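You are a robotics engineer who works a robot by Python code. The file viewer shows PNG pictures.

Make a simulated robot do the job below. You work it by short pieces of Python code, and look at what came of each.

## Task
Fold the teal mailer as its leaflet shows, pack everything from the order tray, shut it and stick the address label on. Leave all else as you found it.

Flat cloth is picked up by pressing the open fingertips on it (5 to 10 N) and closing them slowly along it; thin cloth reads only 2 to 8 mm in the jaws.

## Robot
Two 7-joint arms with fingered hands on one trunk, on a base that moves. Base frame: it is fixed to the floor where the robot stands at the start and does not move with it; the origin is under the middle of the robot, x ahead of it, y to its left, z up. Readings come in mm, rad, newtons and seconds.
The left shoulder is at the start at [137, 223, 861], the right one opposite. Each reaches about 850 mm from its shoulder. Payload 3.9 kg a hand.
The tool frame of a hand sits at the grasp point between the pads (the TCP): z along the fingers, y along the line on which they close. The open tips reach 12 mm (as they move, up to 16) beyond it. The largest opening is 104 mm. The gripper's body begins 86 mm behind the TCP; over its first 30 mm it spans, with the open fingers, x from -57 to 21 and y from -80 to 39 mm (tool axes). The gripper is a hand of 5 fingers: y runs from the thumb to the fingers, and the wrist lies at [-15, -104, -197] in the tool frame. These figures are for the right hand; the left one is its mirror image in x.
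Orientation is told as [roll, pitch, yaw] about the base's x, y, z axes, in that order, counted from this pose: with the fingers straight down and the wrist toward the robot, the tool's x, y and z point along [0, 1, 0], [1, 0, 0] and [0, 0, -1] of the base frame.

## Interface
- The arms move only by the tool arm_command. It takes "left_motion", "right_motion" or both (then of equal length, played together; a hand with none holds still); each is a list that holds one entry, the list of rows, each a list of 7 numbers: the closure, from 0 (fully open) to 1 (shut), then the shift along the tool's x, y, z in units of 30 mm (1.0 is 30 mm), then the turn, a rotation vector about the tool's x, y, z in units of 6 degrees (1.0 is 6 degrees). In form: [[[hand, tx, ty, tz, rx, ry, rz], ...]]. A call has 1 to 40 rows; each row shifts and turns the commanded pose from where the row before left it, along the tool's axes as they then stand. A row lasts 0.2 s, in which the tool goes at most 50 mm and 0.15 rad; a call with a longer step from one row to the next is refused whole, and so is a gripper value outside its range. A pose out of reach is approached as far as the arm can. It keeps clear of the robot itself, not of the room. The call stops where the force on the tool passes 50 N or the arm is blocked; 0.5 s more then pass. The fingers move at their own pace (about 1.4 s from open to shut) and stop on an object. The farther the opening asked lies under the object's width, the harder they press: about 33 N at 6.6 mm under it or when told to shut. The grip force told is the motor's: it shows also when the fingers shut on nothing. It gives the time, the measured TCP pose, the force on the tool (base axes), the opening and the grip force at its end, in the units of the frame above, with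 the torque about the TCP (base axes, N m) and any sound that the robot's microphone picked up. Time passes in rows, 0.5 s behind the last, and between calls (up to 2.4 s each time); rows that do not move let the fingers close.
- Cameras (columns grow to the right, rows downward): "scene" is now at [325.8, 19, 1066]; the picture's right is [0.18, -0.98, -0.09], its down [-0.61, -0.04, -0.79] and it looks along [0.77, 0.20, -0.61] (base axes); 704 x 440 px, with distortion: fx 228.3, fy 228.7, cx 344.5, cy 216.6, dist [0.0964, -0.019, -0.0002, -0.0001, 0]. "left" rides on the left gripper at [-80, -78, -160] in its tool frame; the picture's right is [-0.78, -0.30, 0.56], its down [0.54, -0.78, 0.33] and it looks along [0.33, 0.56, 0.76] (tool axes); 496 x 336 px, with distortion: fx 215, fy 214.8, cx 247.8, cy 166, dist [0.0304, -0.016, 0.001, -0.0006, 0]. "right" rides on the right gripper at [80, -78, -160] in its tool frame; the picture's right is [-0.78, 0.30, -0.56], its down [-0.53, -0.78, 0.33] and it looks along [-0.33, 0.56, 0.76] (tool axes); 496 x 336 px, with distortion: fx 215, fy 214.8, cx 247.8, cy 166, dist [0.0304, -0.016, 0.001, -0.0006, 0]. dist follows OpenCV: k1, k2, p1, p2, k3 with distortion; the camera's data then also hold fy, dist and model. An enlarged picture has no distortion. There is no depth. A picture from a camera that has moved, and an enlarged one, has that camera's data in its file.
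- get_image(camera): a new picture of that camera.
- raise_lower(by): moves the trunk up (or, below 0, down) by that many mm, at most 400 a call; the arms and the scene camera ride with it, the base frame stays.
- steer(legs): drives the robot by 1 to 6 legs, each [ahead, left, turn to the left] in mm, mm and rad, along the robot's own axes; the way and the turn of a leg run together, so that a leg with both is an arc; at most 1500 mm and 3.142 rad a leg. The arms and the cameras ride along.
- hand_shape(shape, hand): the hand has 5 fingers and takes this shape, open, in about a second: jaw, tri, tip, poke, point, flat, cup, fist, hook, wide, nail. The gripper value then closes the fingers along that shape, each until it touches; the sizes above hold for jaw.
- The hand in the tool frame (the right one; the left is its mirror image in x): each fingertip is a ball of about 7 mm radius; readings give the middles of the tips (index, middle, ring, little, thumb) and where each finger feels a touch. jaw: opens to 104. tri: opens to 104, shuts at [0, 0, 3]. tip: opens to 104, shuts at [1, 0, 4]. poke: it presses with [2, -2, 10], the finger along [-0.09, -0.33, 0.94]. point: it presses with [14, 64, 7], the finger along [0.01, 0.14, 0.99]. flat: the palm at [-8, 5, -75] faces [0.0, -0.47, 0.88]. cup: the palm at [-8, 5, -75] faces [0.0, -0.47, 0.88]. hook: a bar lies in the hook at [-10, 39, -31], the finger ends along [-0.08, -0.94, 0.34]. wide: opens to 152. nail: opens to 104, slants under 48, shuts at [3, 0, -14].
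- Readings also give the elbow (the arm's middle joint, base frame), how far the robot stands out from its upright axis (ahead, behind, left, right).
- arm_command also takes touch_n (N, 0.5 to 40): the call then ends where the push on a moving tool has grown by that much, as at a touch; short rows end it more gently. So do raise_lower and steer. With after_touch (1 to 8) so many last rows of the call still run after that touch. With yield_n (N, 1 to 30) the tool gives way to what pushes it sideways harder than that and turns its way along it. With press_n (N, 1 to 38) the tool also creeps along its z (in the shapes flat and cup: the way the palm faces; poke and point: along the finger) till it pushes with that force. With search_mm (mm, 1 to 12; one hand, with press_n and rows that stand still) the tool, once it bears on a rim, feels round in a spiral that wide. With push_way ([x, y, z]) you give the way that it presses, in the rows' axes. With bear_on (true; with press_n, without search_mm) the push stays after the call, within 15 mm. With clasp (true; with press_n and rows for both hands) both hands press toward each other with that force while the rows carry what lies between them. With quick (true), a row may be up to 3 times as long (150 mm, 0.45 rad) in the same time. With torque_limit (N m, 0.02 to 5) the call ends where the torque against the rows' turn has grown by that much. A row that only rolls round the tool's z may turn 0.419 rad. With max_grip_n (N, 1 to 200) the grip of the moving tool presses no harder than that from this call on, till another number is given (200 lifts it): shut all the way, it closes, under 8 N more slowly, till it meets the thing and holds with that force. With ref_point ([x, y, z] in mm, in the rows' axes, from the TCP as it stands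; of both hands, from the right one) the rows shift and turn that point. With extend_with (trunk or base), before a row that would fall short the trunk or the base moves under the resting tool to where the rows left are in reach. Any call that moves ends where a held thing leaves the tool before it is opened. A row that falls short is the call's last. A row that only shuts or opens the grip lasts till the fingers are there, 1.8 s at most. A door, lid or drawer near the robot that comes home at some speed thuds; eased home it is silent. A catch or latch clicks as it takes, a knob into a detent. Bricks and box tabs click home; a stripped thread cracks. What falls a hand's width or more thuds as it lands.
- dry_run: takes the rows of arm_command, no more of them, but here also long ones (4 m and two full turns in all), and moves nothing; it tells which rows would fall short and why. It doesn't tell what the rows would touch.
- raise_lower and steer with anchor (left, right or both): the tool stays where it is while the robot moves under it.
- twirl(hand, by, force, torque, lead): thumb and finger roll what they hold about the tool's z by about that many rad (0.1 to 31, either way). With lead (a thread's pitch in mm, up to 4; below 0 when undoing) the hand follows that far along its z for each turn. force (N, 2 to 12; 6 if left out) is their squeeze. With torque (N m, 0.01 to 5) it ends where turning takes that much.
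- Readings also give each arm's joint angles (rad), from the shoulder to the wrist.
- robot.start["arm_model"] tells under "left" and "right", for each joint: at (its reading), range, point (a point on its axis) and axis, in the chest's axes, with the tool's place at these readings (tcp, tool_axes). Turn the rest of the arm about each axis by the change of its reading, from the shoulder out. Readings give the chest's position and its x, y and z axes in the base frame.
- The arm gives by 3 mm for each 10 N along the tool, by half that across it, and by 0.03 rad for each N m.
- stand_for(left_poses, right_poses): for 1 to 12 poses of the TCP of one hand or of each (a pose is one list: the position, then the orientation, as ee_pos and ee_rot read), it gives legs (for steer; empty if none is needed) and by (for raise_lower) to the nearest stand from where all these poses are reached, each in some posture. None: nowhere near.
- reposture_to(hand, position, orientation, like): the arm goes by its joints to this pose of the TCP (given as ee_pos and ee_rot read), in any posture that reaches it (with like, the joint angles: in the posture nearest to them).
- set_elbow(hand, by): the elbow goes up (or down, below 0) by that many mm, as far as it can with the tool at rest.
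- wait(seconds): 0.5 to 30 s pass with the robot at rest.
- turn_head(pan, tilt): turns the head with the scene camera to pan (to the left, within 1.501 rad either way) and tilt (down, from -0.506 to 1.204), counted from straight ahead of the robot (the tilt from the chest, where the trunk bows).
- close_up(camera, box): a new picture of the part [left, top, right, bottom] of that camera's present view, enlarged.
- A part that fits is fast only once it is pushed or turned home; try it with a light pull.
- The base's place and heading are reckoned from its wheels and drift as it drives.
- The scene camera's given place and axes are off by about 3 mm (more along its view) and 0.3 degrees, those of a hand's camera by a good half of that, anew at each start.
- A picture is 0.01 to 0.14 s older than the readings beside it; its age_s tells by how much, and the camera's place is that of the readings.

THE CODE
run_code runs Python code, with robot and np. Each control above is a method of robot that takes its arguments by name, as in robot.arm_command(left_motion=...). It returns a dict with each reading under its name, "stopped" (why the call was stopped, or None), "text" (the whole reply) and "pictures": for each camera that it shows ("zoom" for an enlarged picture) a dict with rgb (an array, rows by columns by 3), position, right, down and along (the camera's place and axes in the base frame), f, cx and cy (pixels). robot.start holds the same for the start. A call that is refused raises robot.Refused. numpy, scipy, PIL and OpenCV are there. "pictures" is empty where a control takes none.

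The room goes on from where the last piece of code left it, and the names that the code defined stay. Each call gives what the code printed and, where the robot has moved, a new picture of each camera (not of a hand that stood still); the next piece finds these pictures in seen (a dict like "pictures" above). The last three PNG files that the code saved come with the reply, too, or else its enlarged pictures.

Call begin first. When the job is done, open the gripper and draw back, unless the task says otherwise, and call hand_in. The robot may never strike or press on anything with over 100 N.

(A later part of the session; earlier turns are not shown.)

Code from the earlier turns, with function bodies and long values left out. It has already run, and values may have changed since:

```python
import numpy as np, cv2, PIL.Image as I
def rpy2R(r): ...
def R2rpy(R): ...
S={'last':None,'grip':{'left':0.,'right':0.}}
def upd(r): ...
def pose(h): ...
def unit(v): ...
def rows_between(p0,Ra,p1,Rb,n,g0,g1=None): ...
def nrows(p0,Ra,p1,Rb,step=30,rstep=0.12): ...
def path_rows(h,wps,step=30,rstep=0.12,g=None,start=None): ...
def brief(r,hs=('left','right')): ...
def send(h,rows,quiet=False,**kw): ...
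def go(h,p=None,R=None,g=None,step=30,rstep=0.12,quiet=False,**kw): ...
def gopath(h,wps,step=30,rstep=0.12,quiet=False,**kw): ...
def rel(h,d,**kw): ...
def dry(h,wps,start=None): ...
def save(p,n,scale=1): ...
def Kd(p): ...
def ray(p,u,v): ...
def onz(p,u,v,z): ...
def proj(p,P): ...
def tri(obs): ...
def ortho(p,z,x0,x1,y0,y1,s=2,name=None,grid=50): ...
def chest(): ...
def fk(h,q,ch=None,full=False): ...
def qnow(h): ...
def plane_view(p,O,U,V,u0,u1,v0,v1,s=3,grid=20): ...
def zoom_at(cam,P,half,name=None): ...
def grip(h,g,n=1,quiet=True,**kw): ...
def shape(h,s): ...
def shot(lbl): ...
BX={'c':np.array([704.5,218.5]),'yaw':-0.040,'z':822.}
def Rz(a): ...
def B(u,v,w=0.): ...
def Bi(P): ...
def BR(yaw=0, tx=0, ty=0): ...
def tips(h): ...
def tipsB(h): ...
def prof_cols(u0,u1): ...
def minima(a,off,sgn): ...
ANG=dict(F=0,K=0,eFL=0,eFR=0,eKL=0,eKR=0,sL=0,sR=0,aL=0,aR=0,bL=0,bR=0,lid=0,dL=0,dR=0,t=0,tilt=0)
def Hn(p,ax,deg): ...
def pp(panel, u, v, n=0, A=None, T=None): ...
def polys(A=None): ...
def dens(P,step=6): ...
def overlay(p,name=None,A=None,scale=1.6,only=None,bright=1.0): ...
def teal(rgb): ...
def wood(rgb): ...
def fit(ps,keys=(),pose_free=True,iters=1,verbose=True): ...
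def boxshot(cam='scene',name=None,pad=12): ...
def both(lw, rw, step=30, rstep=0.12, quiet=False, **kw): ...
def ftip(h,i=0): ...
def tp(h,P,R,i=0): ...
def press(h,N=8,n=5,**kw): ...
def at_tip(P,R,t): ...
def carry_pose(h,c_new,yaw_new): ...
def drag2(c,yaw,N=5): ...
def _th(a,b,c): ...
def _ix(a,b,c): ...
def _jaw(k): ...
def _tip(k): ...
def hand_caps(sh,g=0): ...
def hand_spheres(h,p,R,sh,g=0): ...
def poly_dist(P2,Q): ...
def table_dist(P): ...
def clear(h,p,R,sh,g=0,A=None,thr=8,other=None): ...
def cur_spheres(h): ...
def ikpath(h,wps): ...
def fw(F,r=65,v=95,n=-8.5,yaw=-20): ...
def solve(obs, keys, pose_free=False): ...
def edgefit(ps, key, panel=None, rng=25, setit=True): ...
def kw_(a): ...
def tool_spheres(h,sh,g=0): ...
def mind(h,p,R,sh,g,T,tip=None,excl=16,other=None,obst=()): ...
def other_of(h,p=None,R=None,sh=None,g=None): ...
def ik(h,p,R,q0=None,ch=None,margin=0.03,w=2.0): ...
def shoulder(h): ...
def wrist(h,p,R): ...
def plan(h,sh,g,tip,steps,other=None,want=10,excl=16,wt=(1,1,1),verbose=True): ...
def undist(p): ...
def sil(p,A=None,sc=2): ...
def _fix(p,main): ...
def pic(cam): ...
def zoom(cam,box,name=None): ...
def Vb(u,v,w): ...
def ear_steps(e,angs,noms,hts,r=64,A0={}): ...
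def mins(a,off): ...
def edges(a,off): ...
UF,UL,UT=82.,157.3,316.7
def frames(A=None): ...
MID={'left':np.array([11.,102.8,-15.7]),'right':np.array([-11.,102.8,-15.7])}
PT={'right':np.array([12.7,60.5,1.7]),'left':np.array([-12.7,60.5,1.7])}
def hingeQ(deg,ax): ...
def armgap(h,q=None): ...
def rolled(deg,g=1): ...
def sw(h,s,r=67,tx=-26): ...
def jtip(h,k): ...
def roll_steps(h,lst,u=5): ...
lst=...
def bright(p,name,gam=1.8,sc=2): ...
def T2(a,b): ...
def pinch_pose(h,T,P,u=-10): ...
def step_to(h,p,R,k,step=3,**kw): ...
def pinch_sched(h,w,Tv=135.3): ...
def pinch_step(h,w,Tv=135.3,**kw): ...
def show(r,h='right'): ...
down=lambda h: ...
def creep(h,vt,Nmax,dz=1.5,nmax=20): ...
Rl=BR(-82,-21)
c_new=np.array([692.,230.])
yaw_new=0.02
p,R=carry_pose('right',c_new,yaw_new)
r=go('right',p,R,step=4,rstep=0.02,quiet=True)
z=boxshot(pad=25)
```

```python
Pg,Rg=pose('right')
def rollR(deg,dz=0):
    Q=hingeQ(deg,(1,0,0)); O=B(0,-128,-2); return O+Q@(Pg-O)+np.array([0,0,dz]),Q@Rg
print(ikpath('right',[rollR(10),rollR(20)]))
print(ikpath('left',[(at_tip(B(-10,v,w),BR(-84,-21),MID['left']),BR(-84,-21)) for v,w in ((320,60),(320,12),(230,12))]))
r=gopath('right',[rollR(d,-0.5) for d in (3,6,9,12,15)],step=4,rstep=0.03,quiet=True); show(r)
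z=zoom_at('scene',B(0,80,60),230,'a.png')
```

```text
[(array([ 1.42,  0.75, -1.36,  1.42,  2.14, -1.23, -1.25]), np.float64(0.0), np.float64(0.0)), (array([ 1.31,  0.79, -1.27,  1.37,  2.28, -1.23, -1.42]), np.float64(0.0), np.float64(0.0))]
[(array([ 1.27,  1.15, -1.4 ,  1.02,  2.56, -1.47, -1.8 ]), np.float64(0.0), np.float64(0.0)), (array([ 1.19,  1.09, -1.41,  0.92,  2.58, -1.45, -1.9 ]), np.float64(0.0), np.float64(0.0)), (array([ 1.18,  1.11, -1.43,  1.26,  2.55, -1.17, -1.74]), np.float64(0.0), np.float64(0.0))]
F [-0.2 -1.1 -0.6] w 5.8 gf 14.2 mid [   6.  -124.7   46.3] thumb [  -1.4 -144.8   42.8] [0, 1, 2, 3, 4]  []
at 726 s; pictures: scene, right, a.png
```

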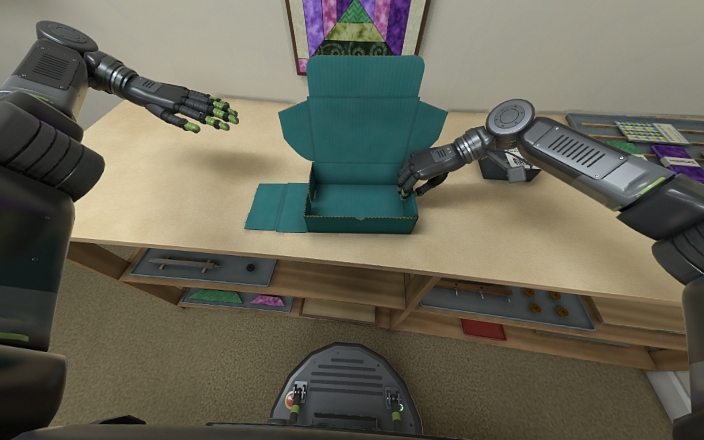

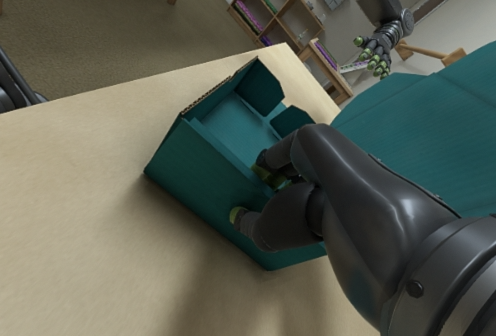

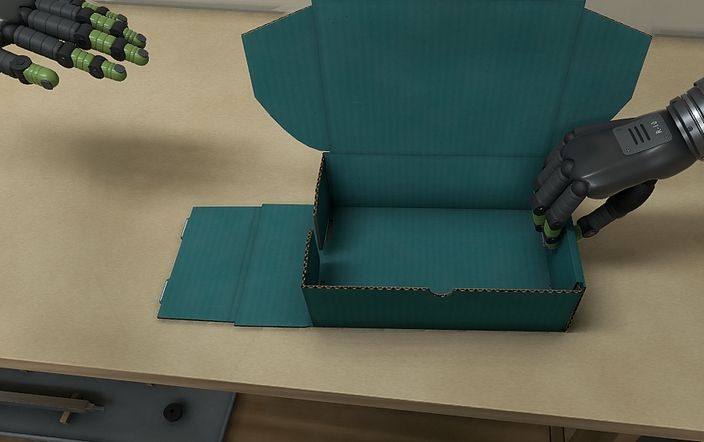

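```python
r=gopath('right',[rollR(d,0) for d in (12,9,6,3,0)],step=4,rstep=0.03,quiet=True)
r=grip('right',0.6,4,max_grip_n=200)
r=rel('right',[0,0,75],step=12,quiet=True)
z=boxshot(pad=25); fit(z,[]); edgefit(z,'F',rng=10)
shape('right','tip'); grip('right',0.6,3)
Rf=BR(0,-9); Pf=pp('F',-UF-60,80,0)-Rf@np.array([0,0,3.])
print(Bi(Pf), ikpath('right',[(Pf+[0,0,60],Rf),(Pf,Rf),(Pf+[0,0,70],Rf)]), clear('right',Pf,Rf,'tip',0.6,thr=12))
r=go('right',Pf+[0,0,65],Rf,step=25,quiet=True); show(r)
z=boxshot(pad=25); fit(z,[]); overlay(z,'a.png',scale=1.5,bright=1.4)
```

```text
fit c [685.224 227.325] yaw 0.0636 {} score 0.993
F 85.0 0.234
[-87.699  80.     61.735] [(array([ 1.47,  0.07, -1.37,  2.04,  0.64, -1.98,  1.61]), np.float64(0.0), np.float64(0.0)), (array([ 1.38,  0.1 , -1.5 ,  2.03,  0.52, -1.89,  1.65]), np.float64(0.0), np.float64(0.0)), (array([ 1.5 ,  0.07, -1.36,  2.04,  0.68, -1.98,  1.62]), np.float64(0.0), np.float64(0.0))] [('rest', 'F', 10.9)]
F [ 0.9 -0.5 -0.4] w 40.9 gf 0.1 mid [-101.1   70.4  172.3] thumb [-118.2   80.2  119.5] []  []
fit c [684.68  226.967] yaw 0.0628 {} score 0.99
at 739 s; pictures: scene, right, a.png
```

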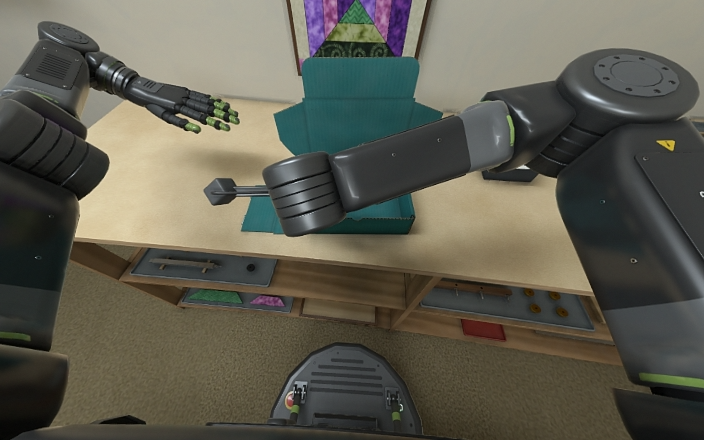

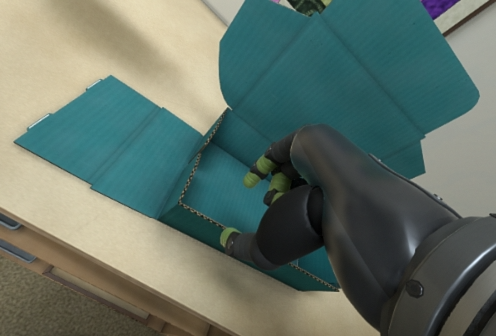

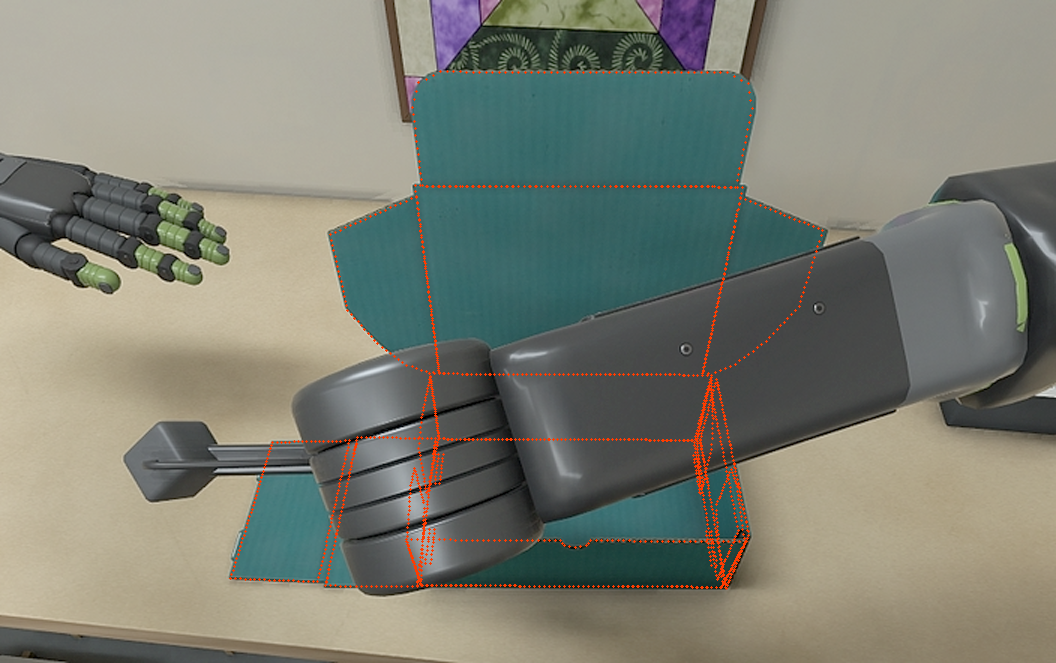

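```python
r=go('right',Pf,Rf,step=10,touch_n=5,quiet=True); show(r)
r=grip('right',0.8,2); r=grip('right',1,4,max_grip_n=20); show(r)
Pg,Rg=pose('right')
def pitchF(deg):
    Q=hingeQ(deg,(0,1,0)); O=B(83,0,-2); return O+Q@(Pg-O),hingeQ(deg*0.6,(0,1,0))@Rg
print([np.round(Bi(pitchF(d)[0])) for d in (0,8,16)])
r=gopath('right',[pitchF(d) for d in (4,8,12,16)],step=6,rstep=0.04,quiet=True); show(r)
Rl=BR(-82,-21)
r=go('left',at_tip(B(-60,320,40),Rl,MID['left']),Rl,step=20,quiet=True); show(r,'left')
z=zoom_at('scene',B(0,200,30),160); ANG['tilt']=16; overlay(z,'a.png',scale=1.3,bright=1.3)
```

```text
F [-0.3 -0.8  0.3] w 40.9 gf 0.0 mid [-98.   70.5 109.4] thumb [-115.    80.2   56.6] []  []
F [-0.2  0.4 -0.1] w 0.0 gf 20.0 mid [-97.9  70.6 117.1] thumb [-94.7  80.5  60.9] [0, 4]  []
[array([-87.,  80.,  64.]), array([-76.,  80.,  87.]), array([-62.,  80., 108.])]
F [-0.6 -0.6  0.2] w 0.0 gf 19.8 mid [-61.7  71.5 164.5] thumb [-67.9  80.9 104.9] [0, 4]  []
F [ 0.4 -0.7  0.1] w 0.1 gf 0.2 mid [-60.6 314.7  46.2] thumb [-118.8  364.9   51.8] []  []
at 753 s; pictures: scene, right, left, a.png
```

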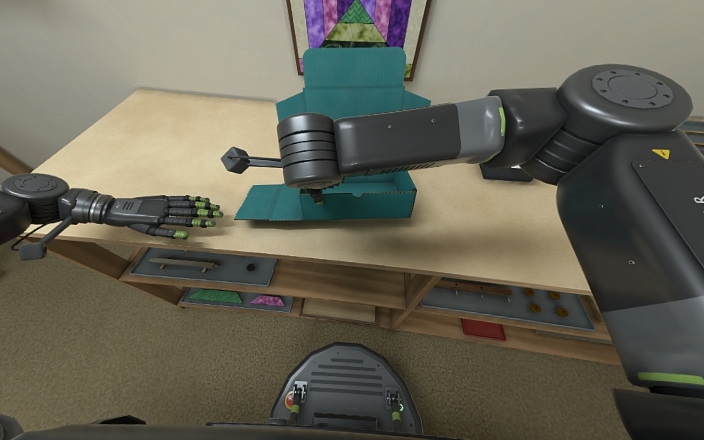

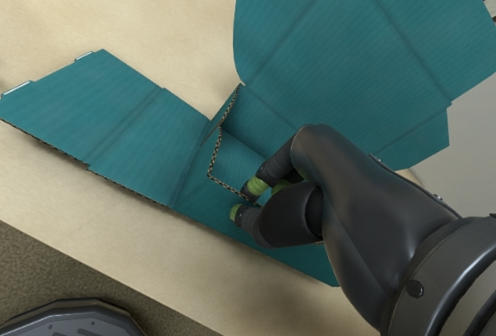

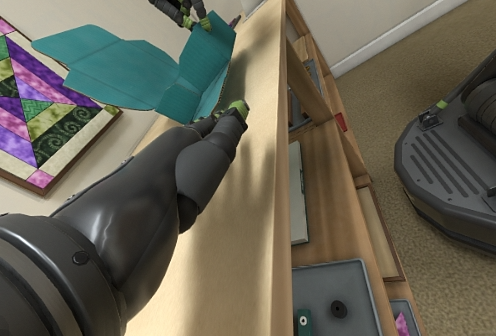

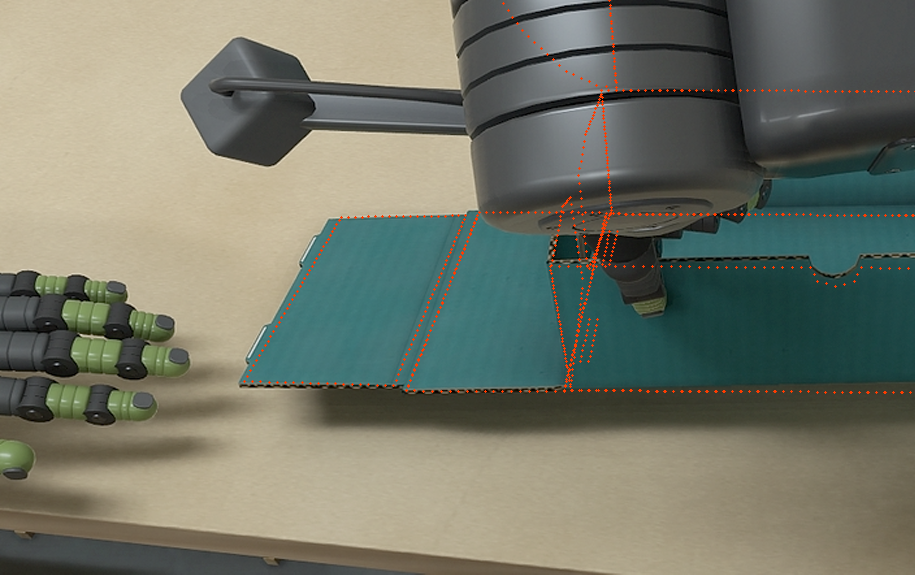

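```python
print(np.round(tipsB('left'),1))
Rl=BR(-82,-21); ML=ftip('left',1)
for v in (305,270,240): print(v,clear('left',at_tip(B(-66,v,12),Rl,ML),Rl,'flat',thr=8))
r=go('left',at_tip(B(-66,312,12),Rl,ML),Rl,step=8,touch_n=4,quiet=True); show(r,'left')
r=go('left',at_tip(B(-66,240,12),Rl,ML),Rl,step=8,touch_n=4,quiet=True); show(r,'left')
print(np.round(tipsB('left'),1))
z=zoom_at('scene',B(0,200,30),160,'a.png')
```

```text
[[ -84.6  324.5   43. ]
 [ -60.6  314.7   46.2]
 [ -40.1  329.9   45.8]
 [ -22.   356.2   49.3]
 [-118.8  364.9   51.8]]
305 [('index', 'table', 2.5), ('rest', 'table', -5.7)]
270 [('index', 'table', 2.5), ('rest', 'table', -5.7)]
240 [('index', 'table', 2.5), ('rest', 'bL', 3.7), ('rest', 'table', -5.7)]
F [-0.1  0.2  0.2] w 0.1 gf 0.0 mid [-64.1 311.9   9.4] thumb [-122.3  362.    15.6] []  []
F [-0.3  0.2 -0.6] w 0.1 gf 0.0 mid [-68.2 239.8  13.4] thumb [-126.5  289.9   19.1] []  []
[[ -92.7  249.6    9.1]
 [ -68.2  239.8   13.4]
 [ -47.8  255.    12.9]
 [ -29.7  281.3   16.3]
 [-126.5  289.9   19.1]]
at 758 s; pictures: scene, left, a.png
```

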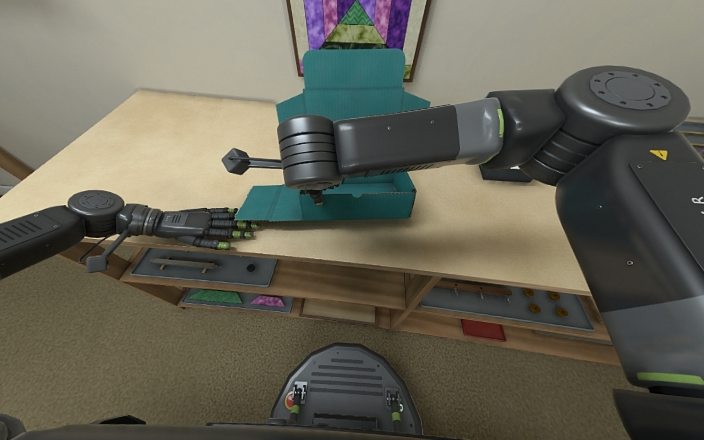

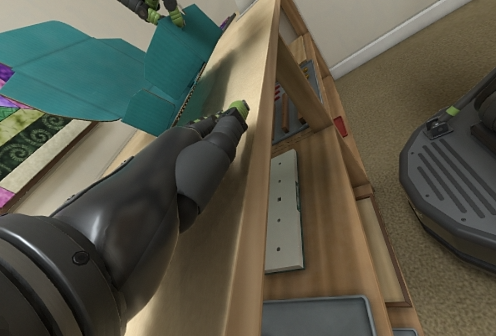

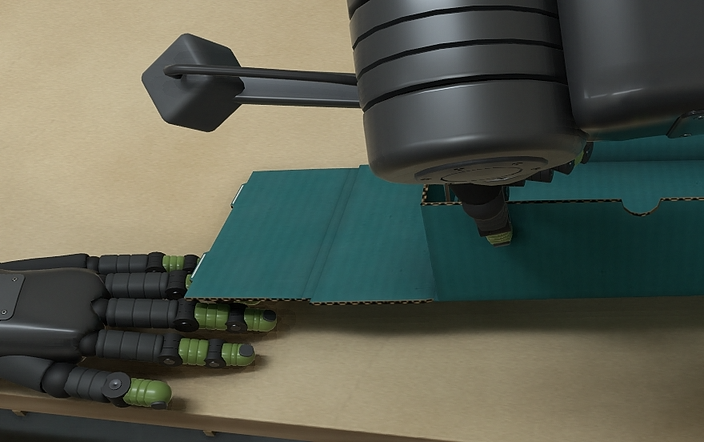

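```python
r=gopath('right',[pitchF(d) for d in (12,8,4,0)],step=5,rstep=0.04,quiet=True); show(r)
ANG['tilt']=0
r=go('left',at_tip(B(-10,238,15),Rl,ML),Rl,step=6,touch_n=6,quiet=True); show(r,'left')
r=grip('right',0.6,4,max_grip_n=200)
r=rel('right',[0,0,60],step=12,quiet=True)
Rh=BR(85,-8)
r=go('right',at_tip(B(-10,10,125),Rh,PT['right']),Rh,step=25,quiet=True)
shape('right','point')
z=boxshot(pad=25); ANG['sL']=10; fit(z,['sL']); overlay(z,'a.png',scale=1.5,bright=1.4)
print(clear('right',at_tip(B(-10,10,7),Rh,PT['right']),Rh,'point',thr=15))
```

```text
F [-0.3 -0.1  0.3] w 0.0 gf 20.1 mid [-99.1  70.4 122.1] thumb [-93.7  80.2  62. ] [0, 4]  []
F [-0.5  0.6  0.1] w 0.1 gf 0.0 mid [-10.  238.7  13.2] thumb [-68.1 286.8  20.4] [1]  []
fit c [689.201 226.004] yaw 0.076 {'sL': 11.5} score 0.955
[('index', 'floor', -0.2), ('index', 'table', 2.0)]
at 772 s; pictures: scene, right, left, a.png
```

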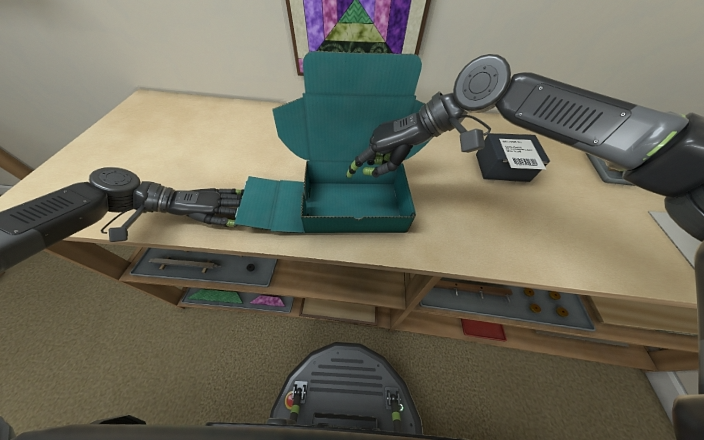

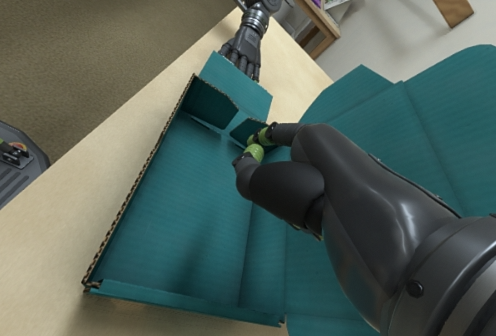

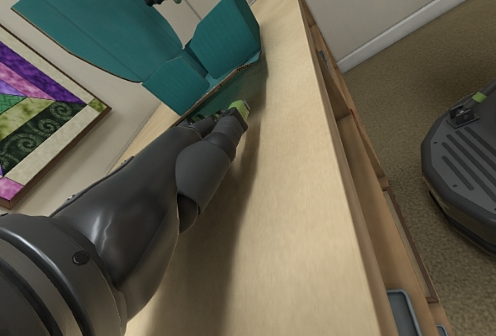

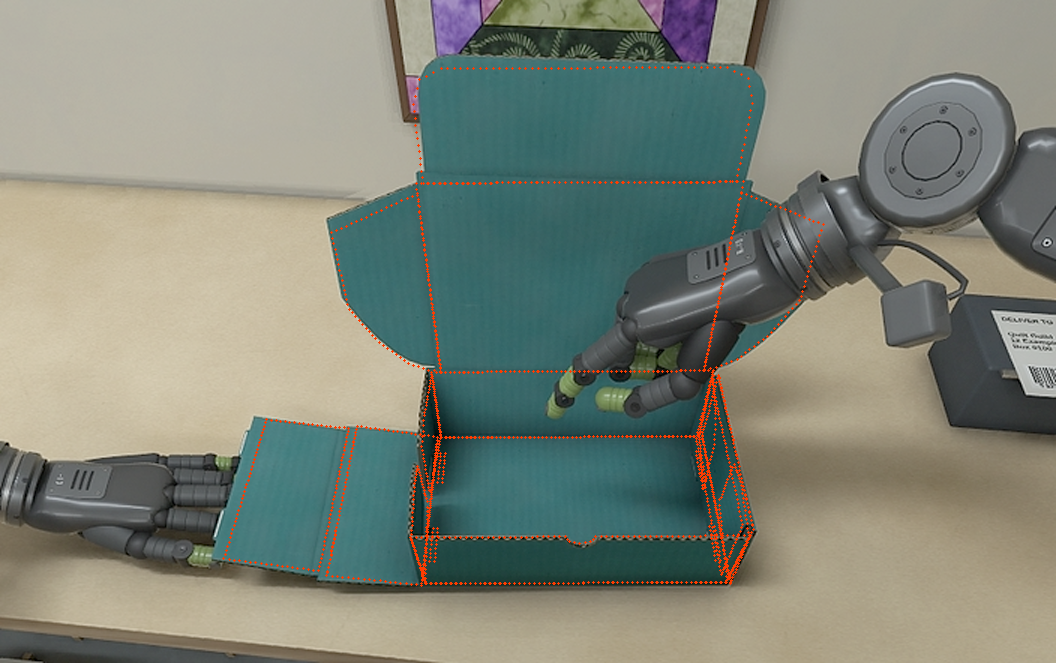

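```python
Rh=BR(85,-8)
r=go('right',at_tip(B(-5,0,22),Rh,ftip('right')),Rh,step=15,touch_n=4,quiet=True); show(r)
r=press('right',15); print(np.round(tipsB('right')[0],1),r['right_contact_force'],r['stopped'])
z=boxshot(pad=25); fit(z,['sL','K']); edgefit(z,'F',rng=10); overlay(z,'a.png',scale=1.5,bright=1.4)
show(r,'left')
```

```text
F [ 0.2 -0.2  0.5] w 96.1 gf 0.1 mid [ 12.8 -81.7  70.6] thumb [-12.3 -38.6  45.4] []  []
right pos [697.6, 161.6, 815.6] rot [0.0, -0.163, 1.563] F [0.5, -2.8, 13.3] T [0.78, 0.19, 0.03] w 96.1 gf 0.0
  stopped: None | left_mean force: [0.08, 0.17, -0.72] ; left_touch: [-, [10.4, 79.8, -58.7], -, -, -] ; right_mean force: [0.47, -1.74, 9.57] ; right_still pressing with: 15 ; right_touch: [[14.5, 64.3, 2.5], -, -, -, [6.7, -36.8, -88.9]] ; right joints allow a turn about the tool's z of: [0.524, -2.269]
[-5.9 -0.7  4.5] [0.5, -2.8, 13.3] None
fit c [683.388 229.318] yaw 0.0983 {'sL': 15.7, 'K': 83.6} score 0.991
F 85.5 0.243
F [ 0.7  0.1 -0.5] w 0.1 gf 0.0 mid [ -1.6 235.5  12.8] thumb [-57.3 286.2  20.5] [1]  []
at 780 s; pictures: scene, right, a.png
```

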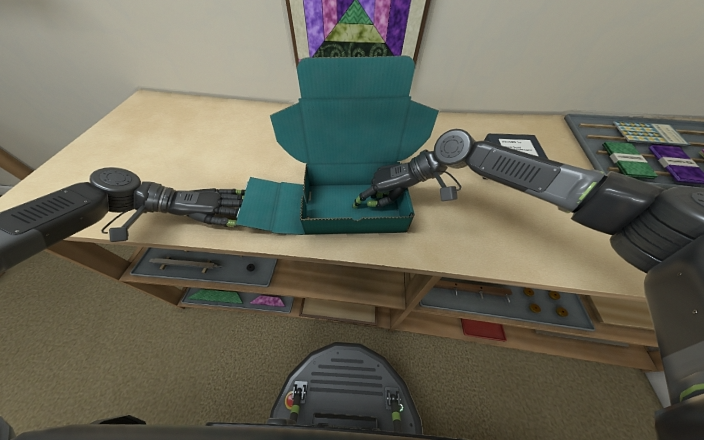

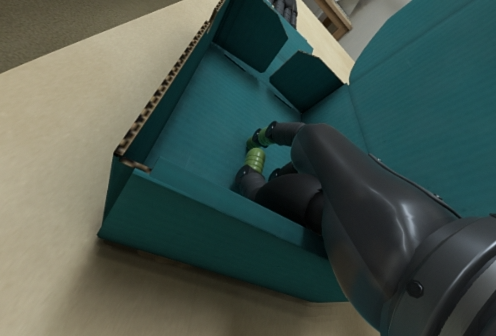

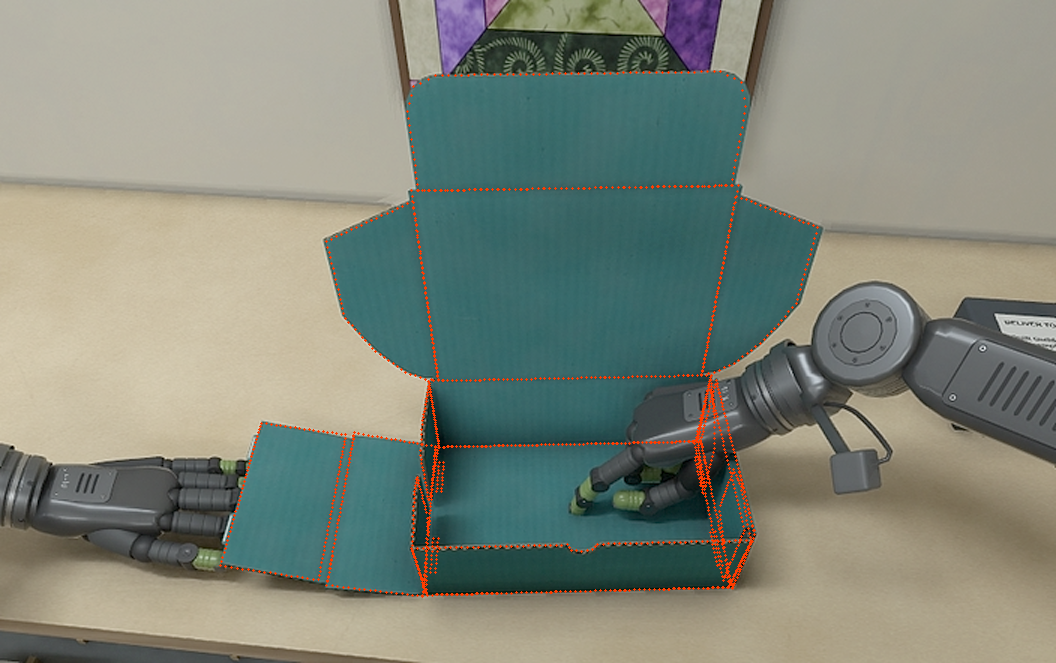

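```python
W=[sw('left',s_) for s_ in (20,28,36,44,52,60,68,76,83,88)]
print([ (e,er) for q,e,er in ikpath('left',W)], ikpath('left',W)[-1][0])
r=gopath('left',W[:4],step=5,rstep=0.05,quiet=True); show(r,'left')
r=gopath('left',W[4:8],step=5,rstep=0.05,quiet=True); show(r,'left')
ANG['sL']=76
z=boxshot(pad=25); fit(z,['sL','K']); edgefit(z,'F',rng=10); overlay(z,'a.png',scale=1.5,bright=1.4)
```

```text
[(np.float64(0.0), np.float64(0.0)), (np.float64(0.0), np.float64(0.0)), (np.float64(0.0), np.float64(0.0)), (np.float64(0.0), np.float64(0.0)), (np.float64(0.0), np.float64(0.0)), (np.float64(0.0), np.float64(0.0)), (np.float64(0.0), np.float64(0.0)), (np.float64(0.0), np.float64(0.0)), (np.float64(0.0), np.float64(0.0)), (np.float64(0.0), np.float64(0.0))] [ 1.07  1.14 -1.24  1.61  2.45 -0.95 -1.48]
F [ 0.6  0.3 -2.4] w 0.1 gf 0.0 mid [ -9.9 179.5  40. ] thumb [-62.9 233.2  44.3] [1]  []
F [-0.5  1.5 -0.5] w 0.1 gf 0.1 mid [ -7.3 149.8  71.4] thumb [-61.2 202.8  70.4] [1]  []
fit c [684.953 228.555] yaw 0.0956 {'sL': 77.5, 'K': 84.2} score 0.993
F 84.5 0.242
at 787 s; pictures: scene, left, a.png
```

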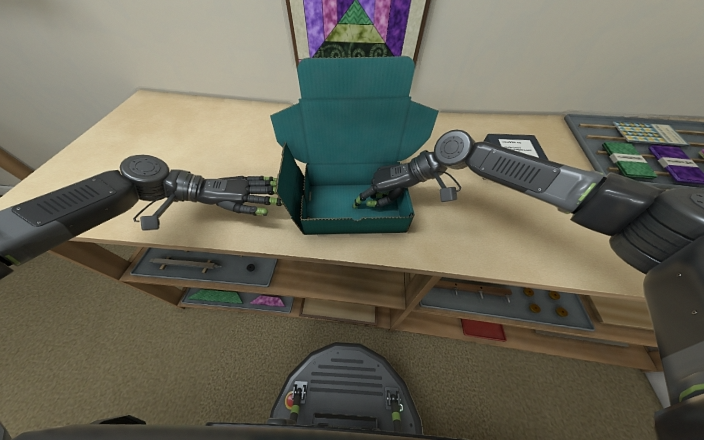

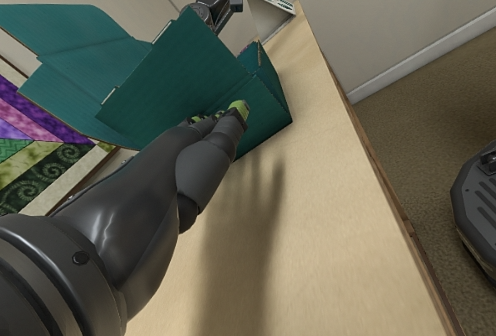

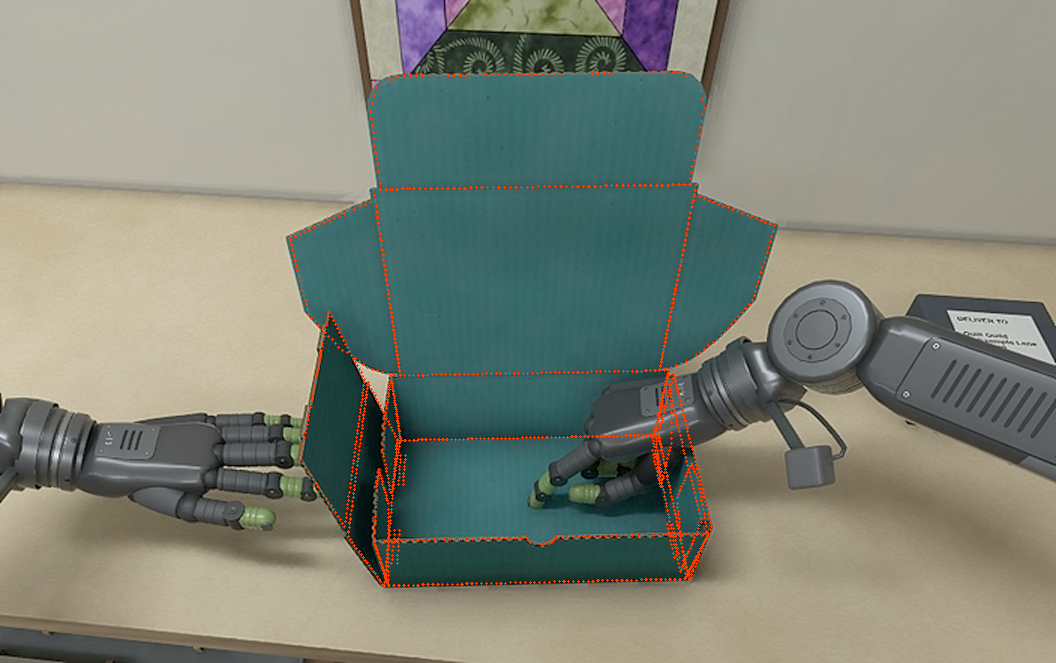

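```python
r=gopath('left',[sw('left',s_) for s_ in (83,88,91)],step=3,rstep=0.05,quiet=True); show(r,'left')
z=boxshot(pad=25); ANG['sL']=90; fit(z,['sL','K']); overlay(z,'b.png',scale=1.5,bright=1.4)
r=gopath('left',[sw('left',s_) for s_ in (80,70,60,50,40)],step=6,rstep=0.05,quiet=True); show(r,'left')
ANG['sL']=55
z=boxshot(pad=25); fit(z,['sL','K']); overlay(z,'a.png',scale=1.5,bright=1.4)
```

```text
F [-0.   0.7  0.8] w 0.1 gf 0.1 mid [-10.9 134.4  72.2] thumb [-63.8 186.7  74. ] [1]  []
fit c [685.391 229.139] yaw 0.0922 {'sL': 91.7, 'K': 84.4} score 0.993
F [0.4 6.1 5.8] w 0.1 gf 0.0 mid [ -6.9 188.5  48.7] thumb [-61.6 241.2  47.8] [1]  []
fit c [684.744 228.997] yaw 0.0955 {'sL': 43.6, 'K': 84.1} score 0.994
at 792 s; pictures: scene, left, b.png, a.png
```

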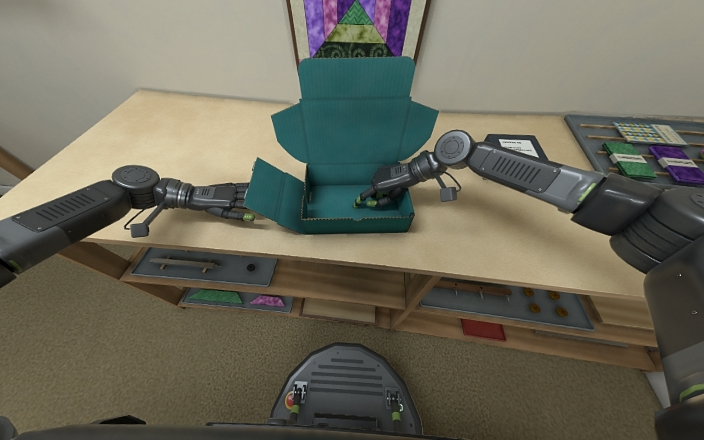

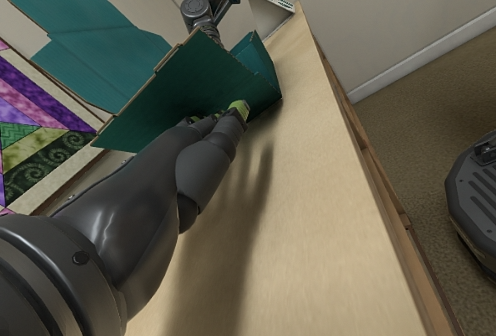

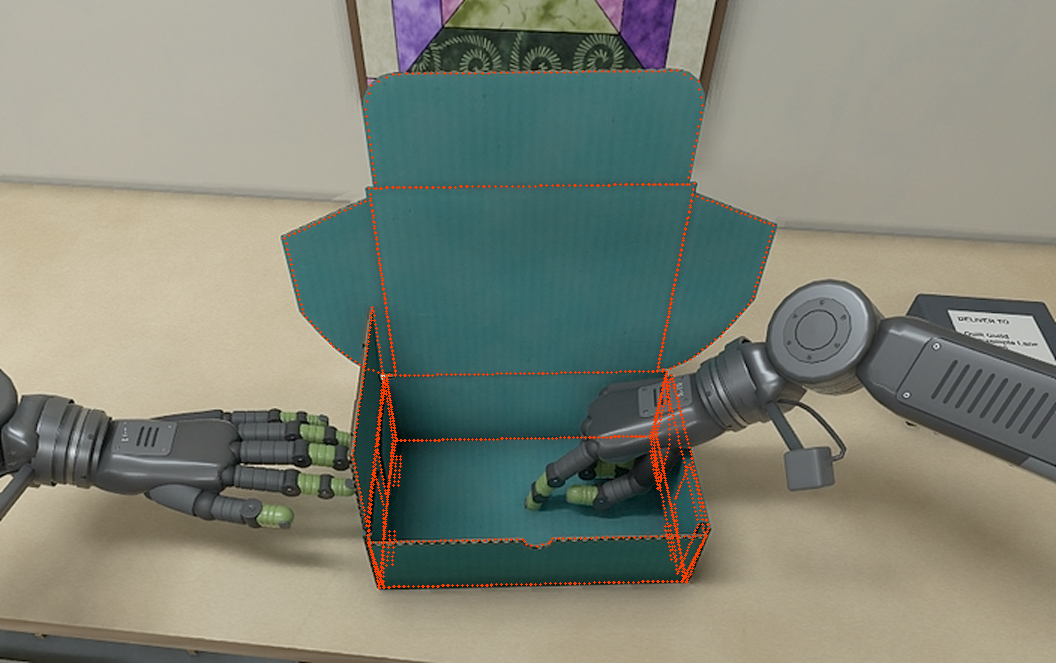

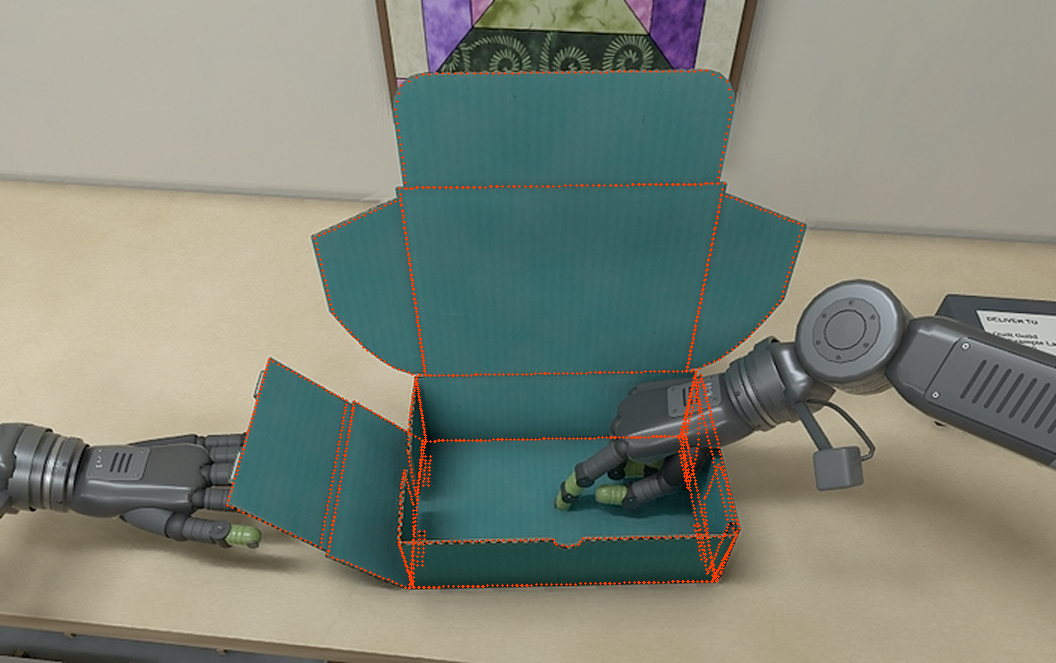

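```python
r=upd(robot.wait(seconds=1)); show(r,'left'); print(r['left_contact_force'],r['left_ft_torque'],r.get('left_touch'),r['right_contact_force'],r.get('right_touch'))
print(armgap('left'), r['left_joint angles'])
st=roll_steps('left',lst)
for x in st[:8]:
    print(np.round(Bi(x[0])),clear('left',x[0],x[1],'jaw',x[2],A=x[3],thr=6,other=cur_spheres('right')))
print([ (e,er) for q,e,er in ikpath('left',st)])
```

```text
F [0.3 5.6 5.1] w 0.1 gf 0.1 mid [ -4.7 188.   48.3] thumb [-59.8 241.2  48. ] [1]  []
[-0.2, 5.6, 5.1] [-0.92, -0.14, 0.11] [None, [7.3, 115.3, -20.7], None, None, None] [1.2, -0.9, 13.7] [[15.2, 63.6, 3.4], None, None, None, None]
([777, 904, 53], array([ 333.,  738., 1015.])) [0.963, 1.145, -1.169, 1.45, 2.532, -1.072, -1.656]
[ -7. 265.  79.] [('index', 'bL', 0.4), ('rest', 'bL', -7.7)]
[ -7. 223. 102.] [('index', 'bL', 1.4), ('rest', 'bL', -1.5)]
[ -7. 188. 111.] [('index', 'bL', 1.5), ('rest', 'bL', 0.2)]
[ -7. 159. 114.] [('index', 'bL', 1.5), ('rest', 'bL', 0.1)]
[ -8. 138. 109.] [('index', 'bL', 1.4), ('rest', 'bL', -0.1)]
[ -8. 124.  95.] [('index', 'bL', 1.3), ('rest', 'bL', -0.2)]
[ -8. 121.  80.] [('index', 'bL', 1.1), ('rest', 'bL', -0.3)]
[ -7. 120.  66.] [('index', 'bL', 0.9), ('rest', 'bL', -0.4)]
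[(np.float64(0.0), np.float64(0.0)), (np.float64(0.0), np.float64(0.0)), (np.float64(0.0), np.float64(0.0)), (np.float64(0.0), np.float64(0.0)), (np.float64(0.0), np.float64(0.0)), (np.float64(0.0), np.float64(0.0)), (np.float64(0.0), np.float64(0.0)), (np.float64(0.0), np.float64(0.0)), (np.float64(0.0), np.float64(0.0)), (np.float64(0.0), np.float64(0.0)), (np.float64(0.0), np.float64(0.0)), (np.float64(0.0), np.float64(0.0))]
at 793 s; pictures: scene
```

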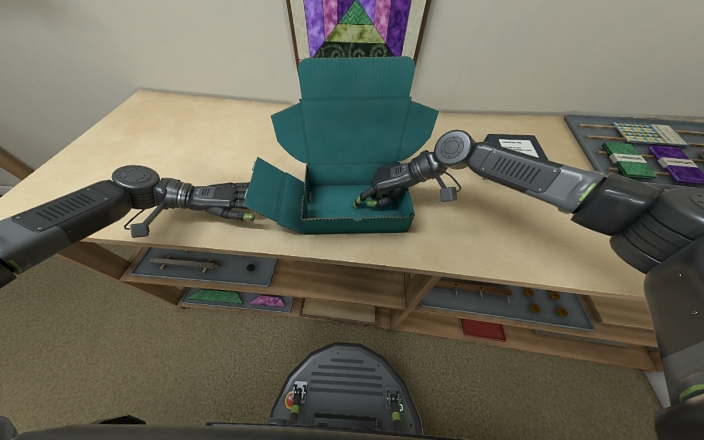

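```python
r=rel('left',Vb(0,9,7),step=2.5,quiet=True); show(r,'left')
r=rel('left',Vb(0,8,0),step=2.5,quiet=True); show(r,'left')
r=rel('left',Vb(0,20,-6),step=4,quiet=True); show(r,'left')
ANG['sL']=52
z=boxshot(pad=25); fit(z,['sL','K']); overlay(z,'a.png',scale=1.5,bright=1.4)
```

```text
F [ 0.7 -0.9 -0.5] w 0.1 gf 0.0 mid [ -5.2 192.   47. ] thumb [-60.5 245.4  50. ] []  []
F [-0.3  0.7 -0.7] w 0.1 gf 0.1 mid [ -5.8 199.1  46.2] thumb [-61.1 252.6  49.2] []  []
F [-0.2  0.8  1.9] w 0.1 gf 0.0 mid [ -4.8 218.7  40.3] thumb [-60.  272.2  43.3] []  []
fit c [684.799 228.893] yaw 0.0947 {'sL': 46.9, 'K': 84.2} score 0.994
at 797 s; pictures: scene, left, a.png
```

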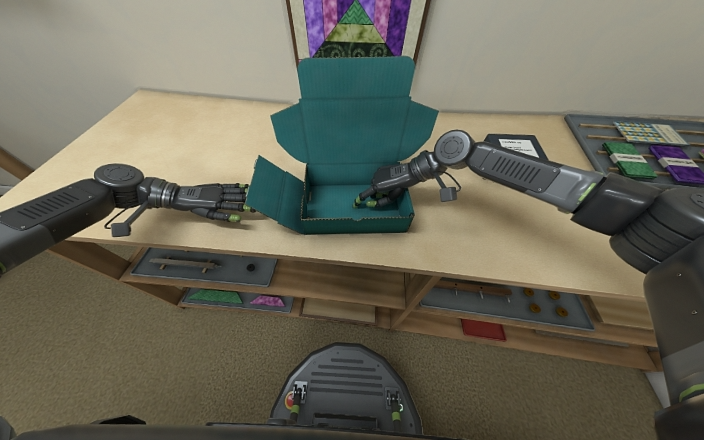

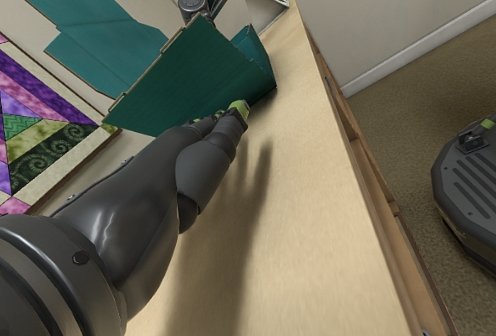

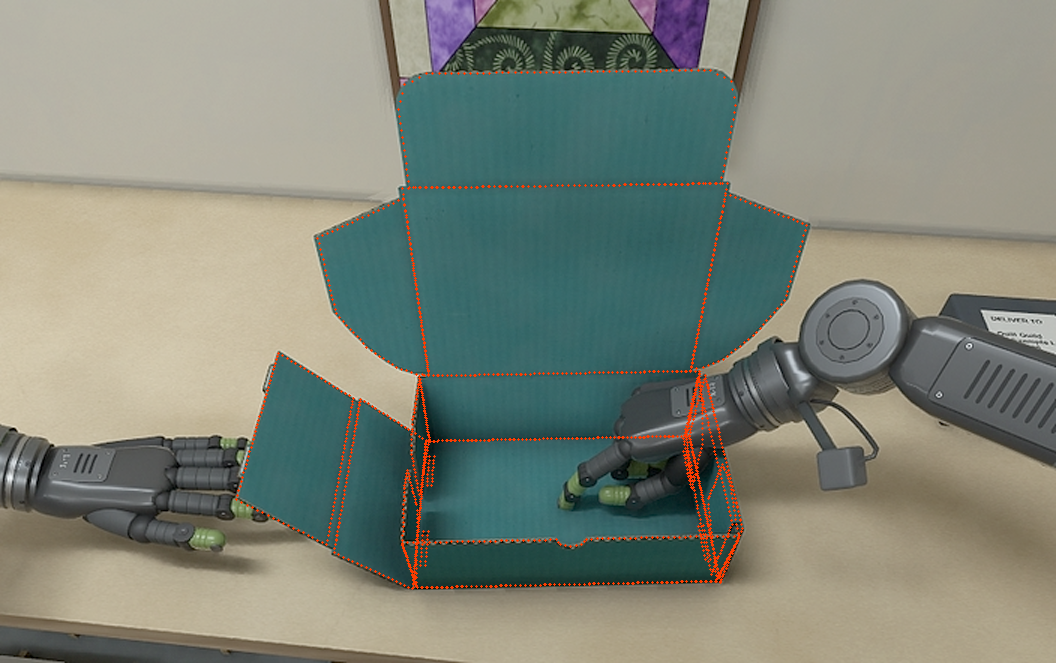

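```python
p,R=pose('left')
r=go('left',p+Vb(0,55,25),R,step=15,quiet=True)
shape('left','jaw')
st0=roll_steps('left',[(0,52,-38,0,36),(0,52,-38,0,46),(0,54,-35,0,56),(0,55,-32,0,66),(0,55,-32,0,76),(0,57,-32,0,86),(0,57,-32,0,91)])
for x in st0: print(np.round(Bi(x[0])),clear('left',x[0],x[1],'jaw',0,A={'sL':max(47,x[3]['sL'])},thr=6))
print([ (e,er) for q,e,er in ikpath('left',st0)], [armgap('left',q)[0] for q,e,er in ikpath('left',st0)][:2])
print(np.round(Bi(pose('left')[0])))
```

```text
[ -7. 290.  38.] [('thumb', 'table', -6.2)]
[ -7. 275.  57.] [('index', 'bL', 2.2), ('rest', 'bL', -5.9)]
[ -7. 261.  77.] [('index', 'bL', 1.3), ('rest', 'bL', -6.5)]
[ -7. 243.  93.] [('index', 'bL', 1.3), ('rest', 'bL', -4.4)]
[ -7. 221. 102.] [('index', 'bL', 1.4), ('rest', 'bL', -1.2)]
[ -7. 197. 110.] [('index', 'bL', 1.5), ('rest', 'bL', 0.2)]
[ -7. 185. 111.] [('index', 'bL', 1.5), ('rest', 'bL', 0.2)]
[(np.float64(0.0), np.float64(0.0)), (np.float64(0.0), np.float64(0.0)), (np.float64(0.0), np.float64(0.0)), (np.float64(0.0), np.float64(0.0)), (np.float64(0.0), np.float64(0.0)), (np.float64(0.0), np.float64(0.0)), (np.float64(0.0), np.float64(0.0))] [[797, 901, 76], [797, 901, 97]]
[-28. 357.  18.]
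at 800 s; pictures: scene, right, left
```

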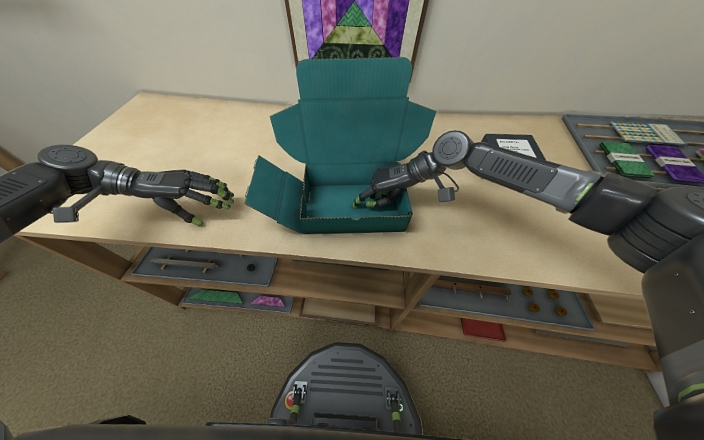

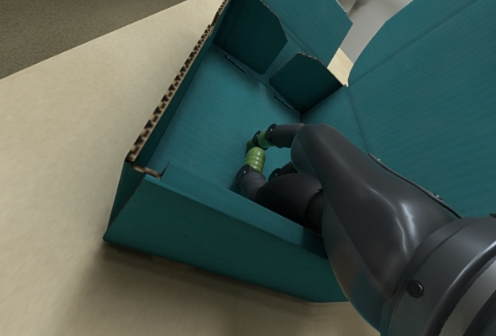

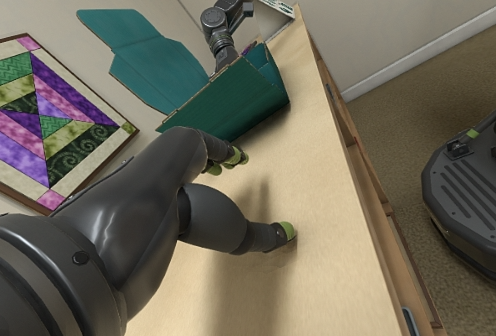

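```python
r=S['last']; show(r,'left'); print(r['right_contact_force'], r['chest position'])
r=rel('left',[0,0,45],step=12,quiet=True); show(r,'left'); print(r['right_contact_force'],r.get('right_touch'), r.get('right_still pressing with'), np.round(tipsB('right')[0],1))
z=boxshot(pad=25); fit(z,['sL','K']); edgefit(z,'F',rng=10); overlay(z,'a.png',scale=1.5,bright=1.4)
```

```text
F [-11.3  -5.9  31.6] w 97.2 gf 0.0 mid [-13.2 300.3  42.3] thumb [-59.1 372.3   4.8] [4]  []
[2.9, 3.6, 8.9] [182.3, 217.1, 1114.3]
F [-0.5  0.  -1.1] w 103.0 gf 0.0 mid [ -7.3 304.7  90.1] thumb [-28.1 410.8  39.9] []  []
[-1.3, -2.3, 5.1] [[12.3, 61.6, 5.1], None, None, None, None] None [ 2.7 -4.6  5.9]
fit c [684.701 229.086] yaw 0.0953 {'sL': 47.6, 'K': 84.3} score 0.993
F 84.5 0.236
at 803 s; pictures: scene, right, left, a.png
```

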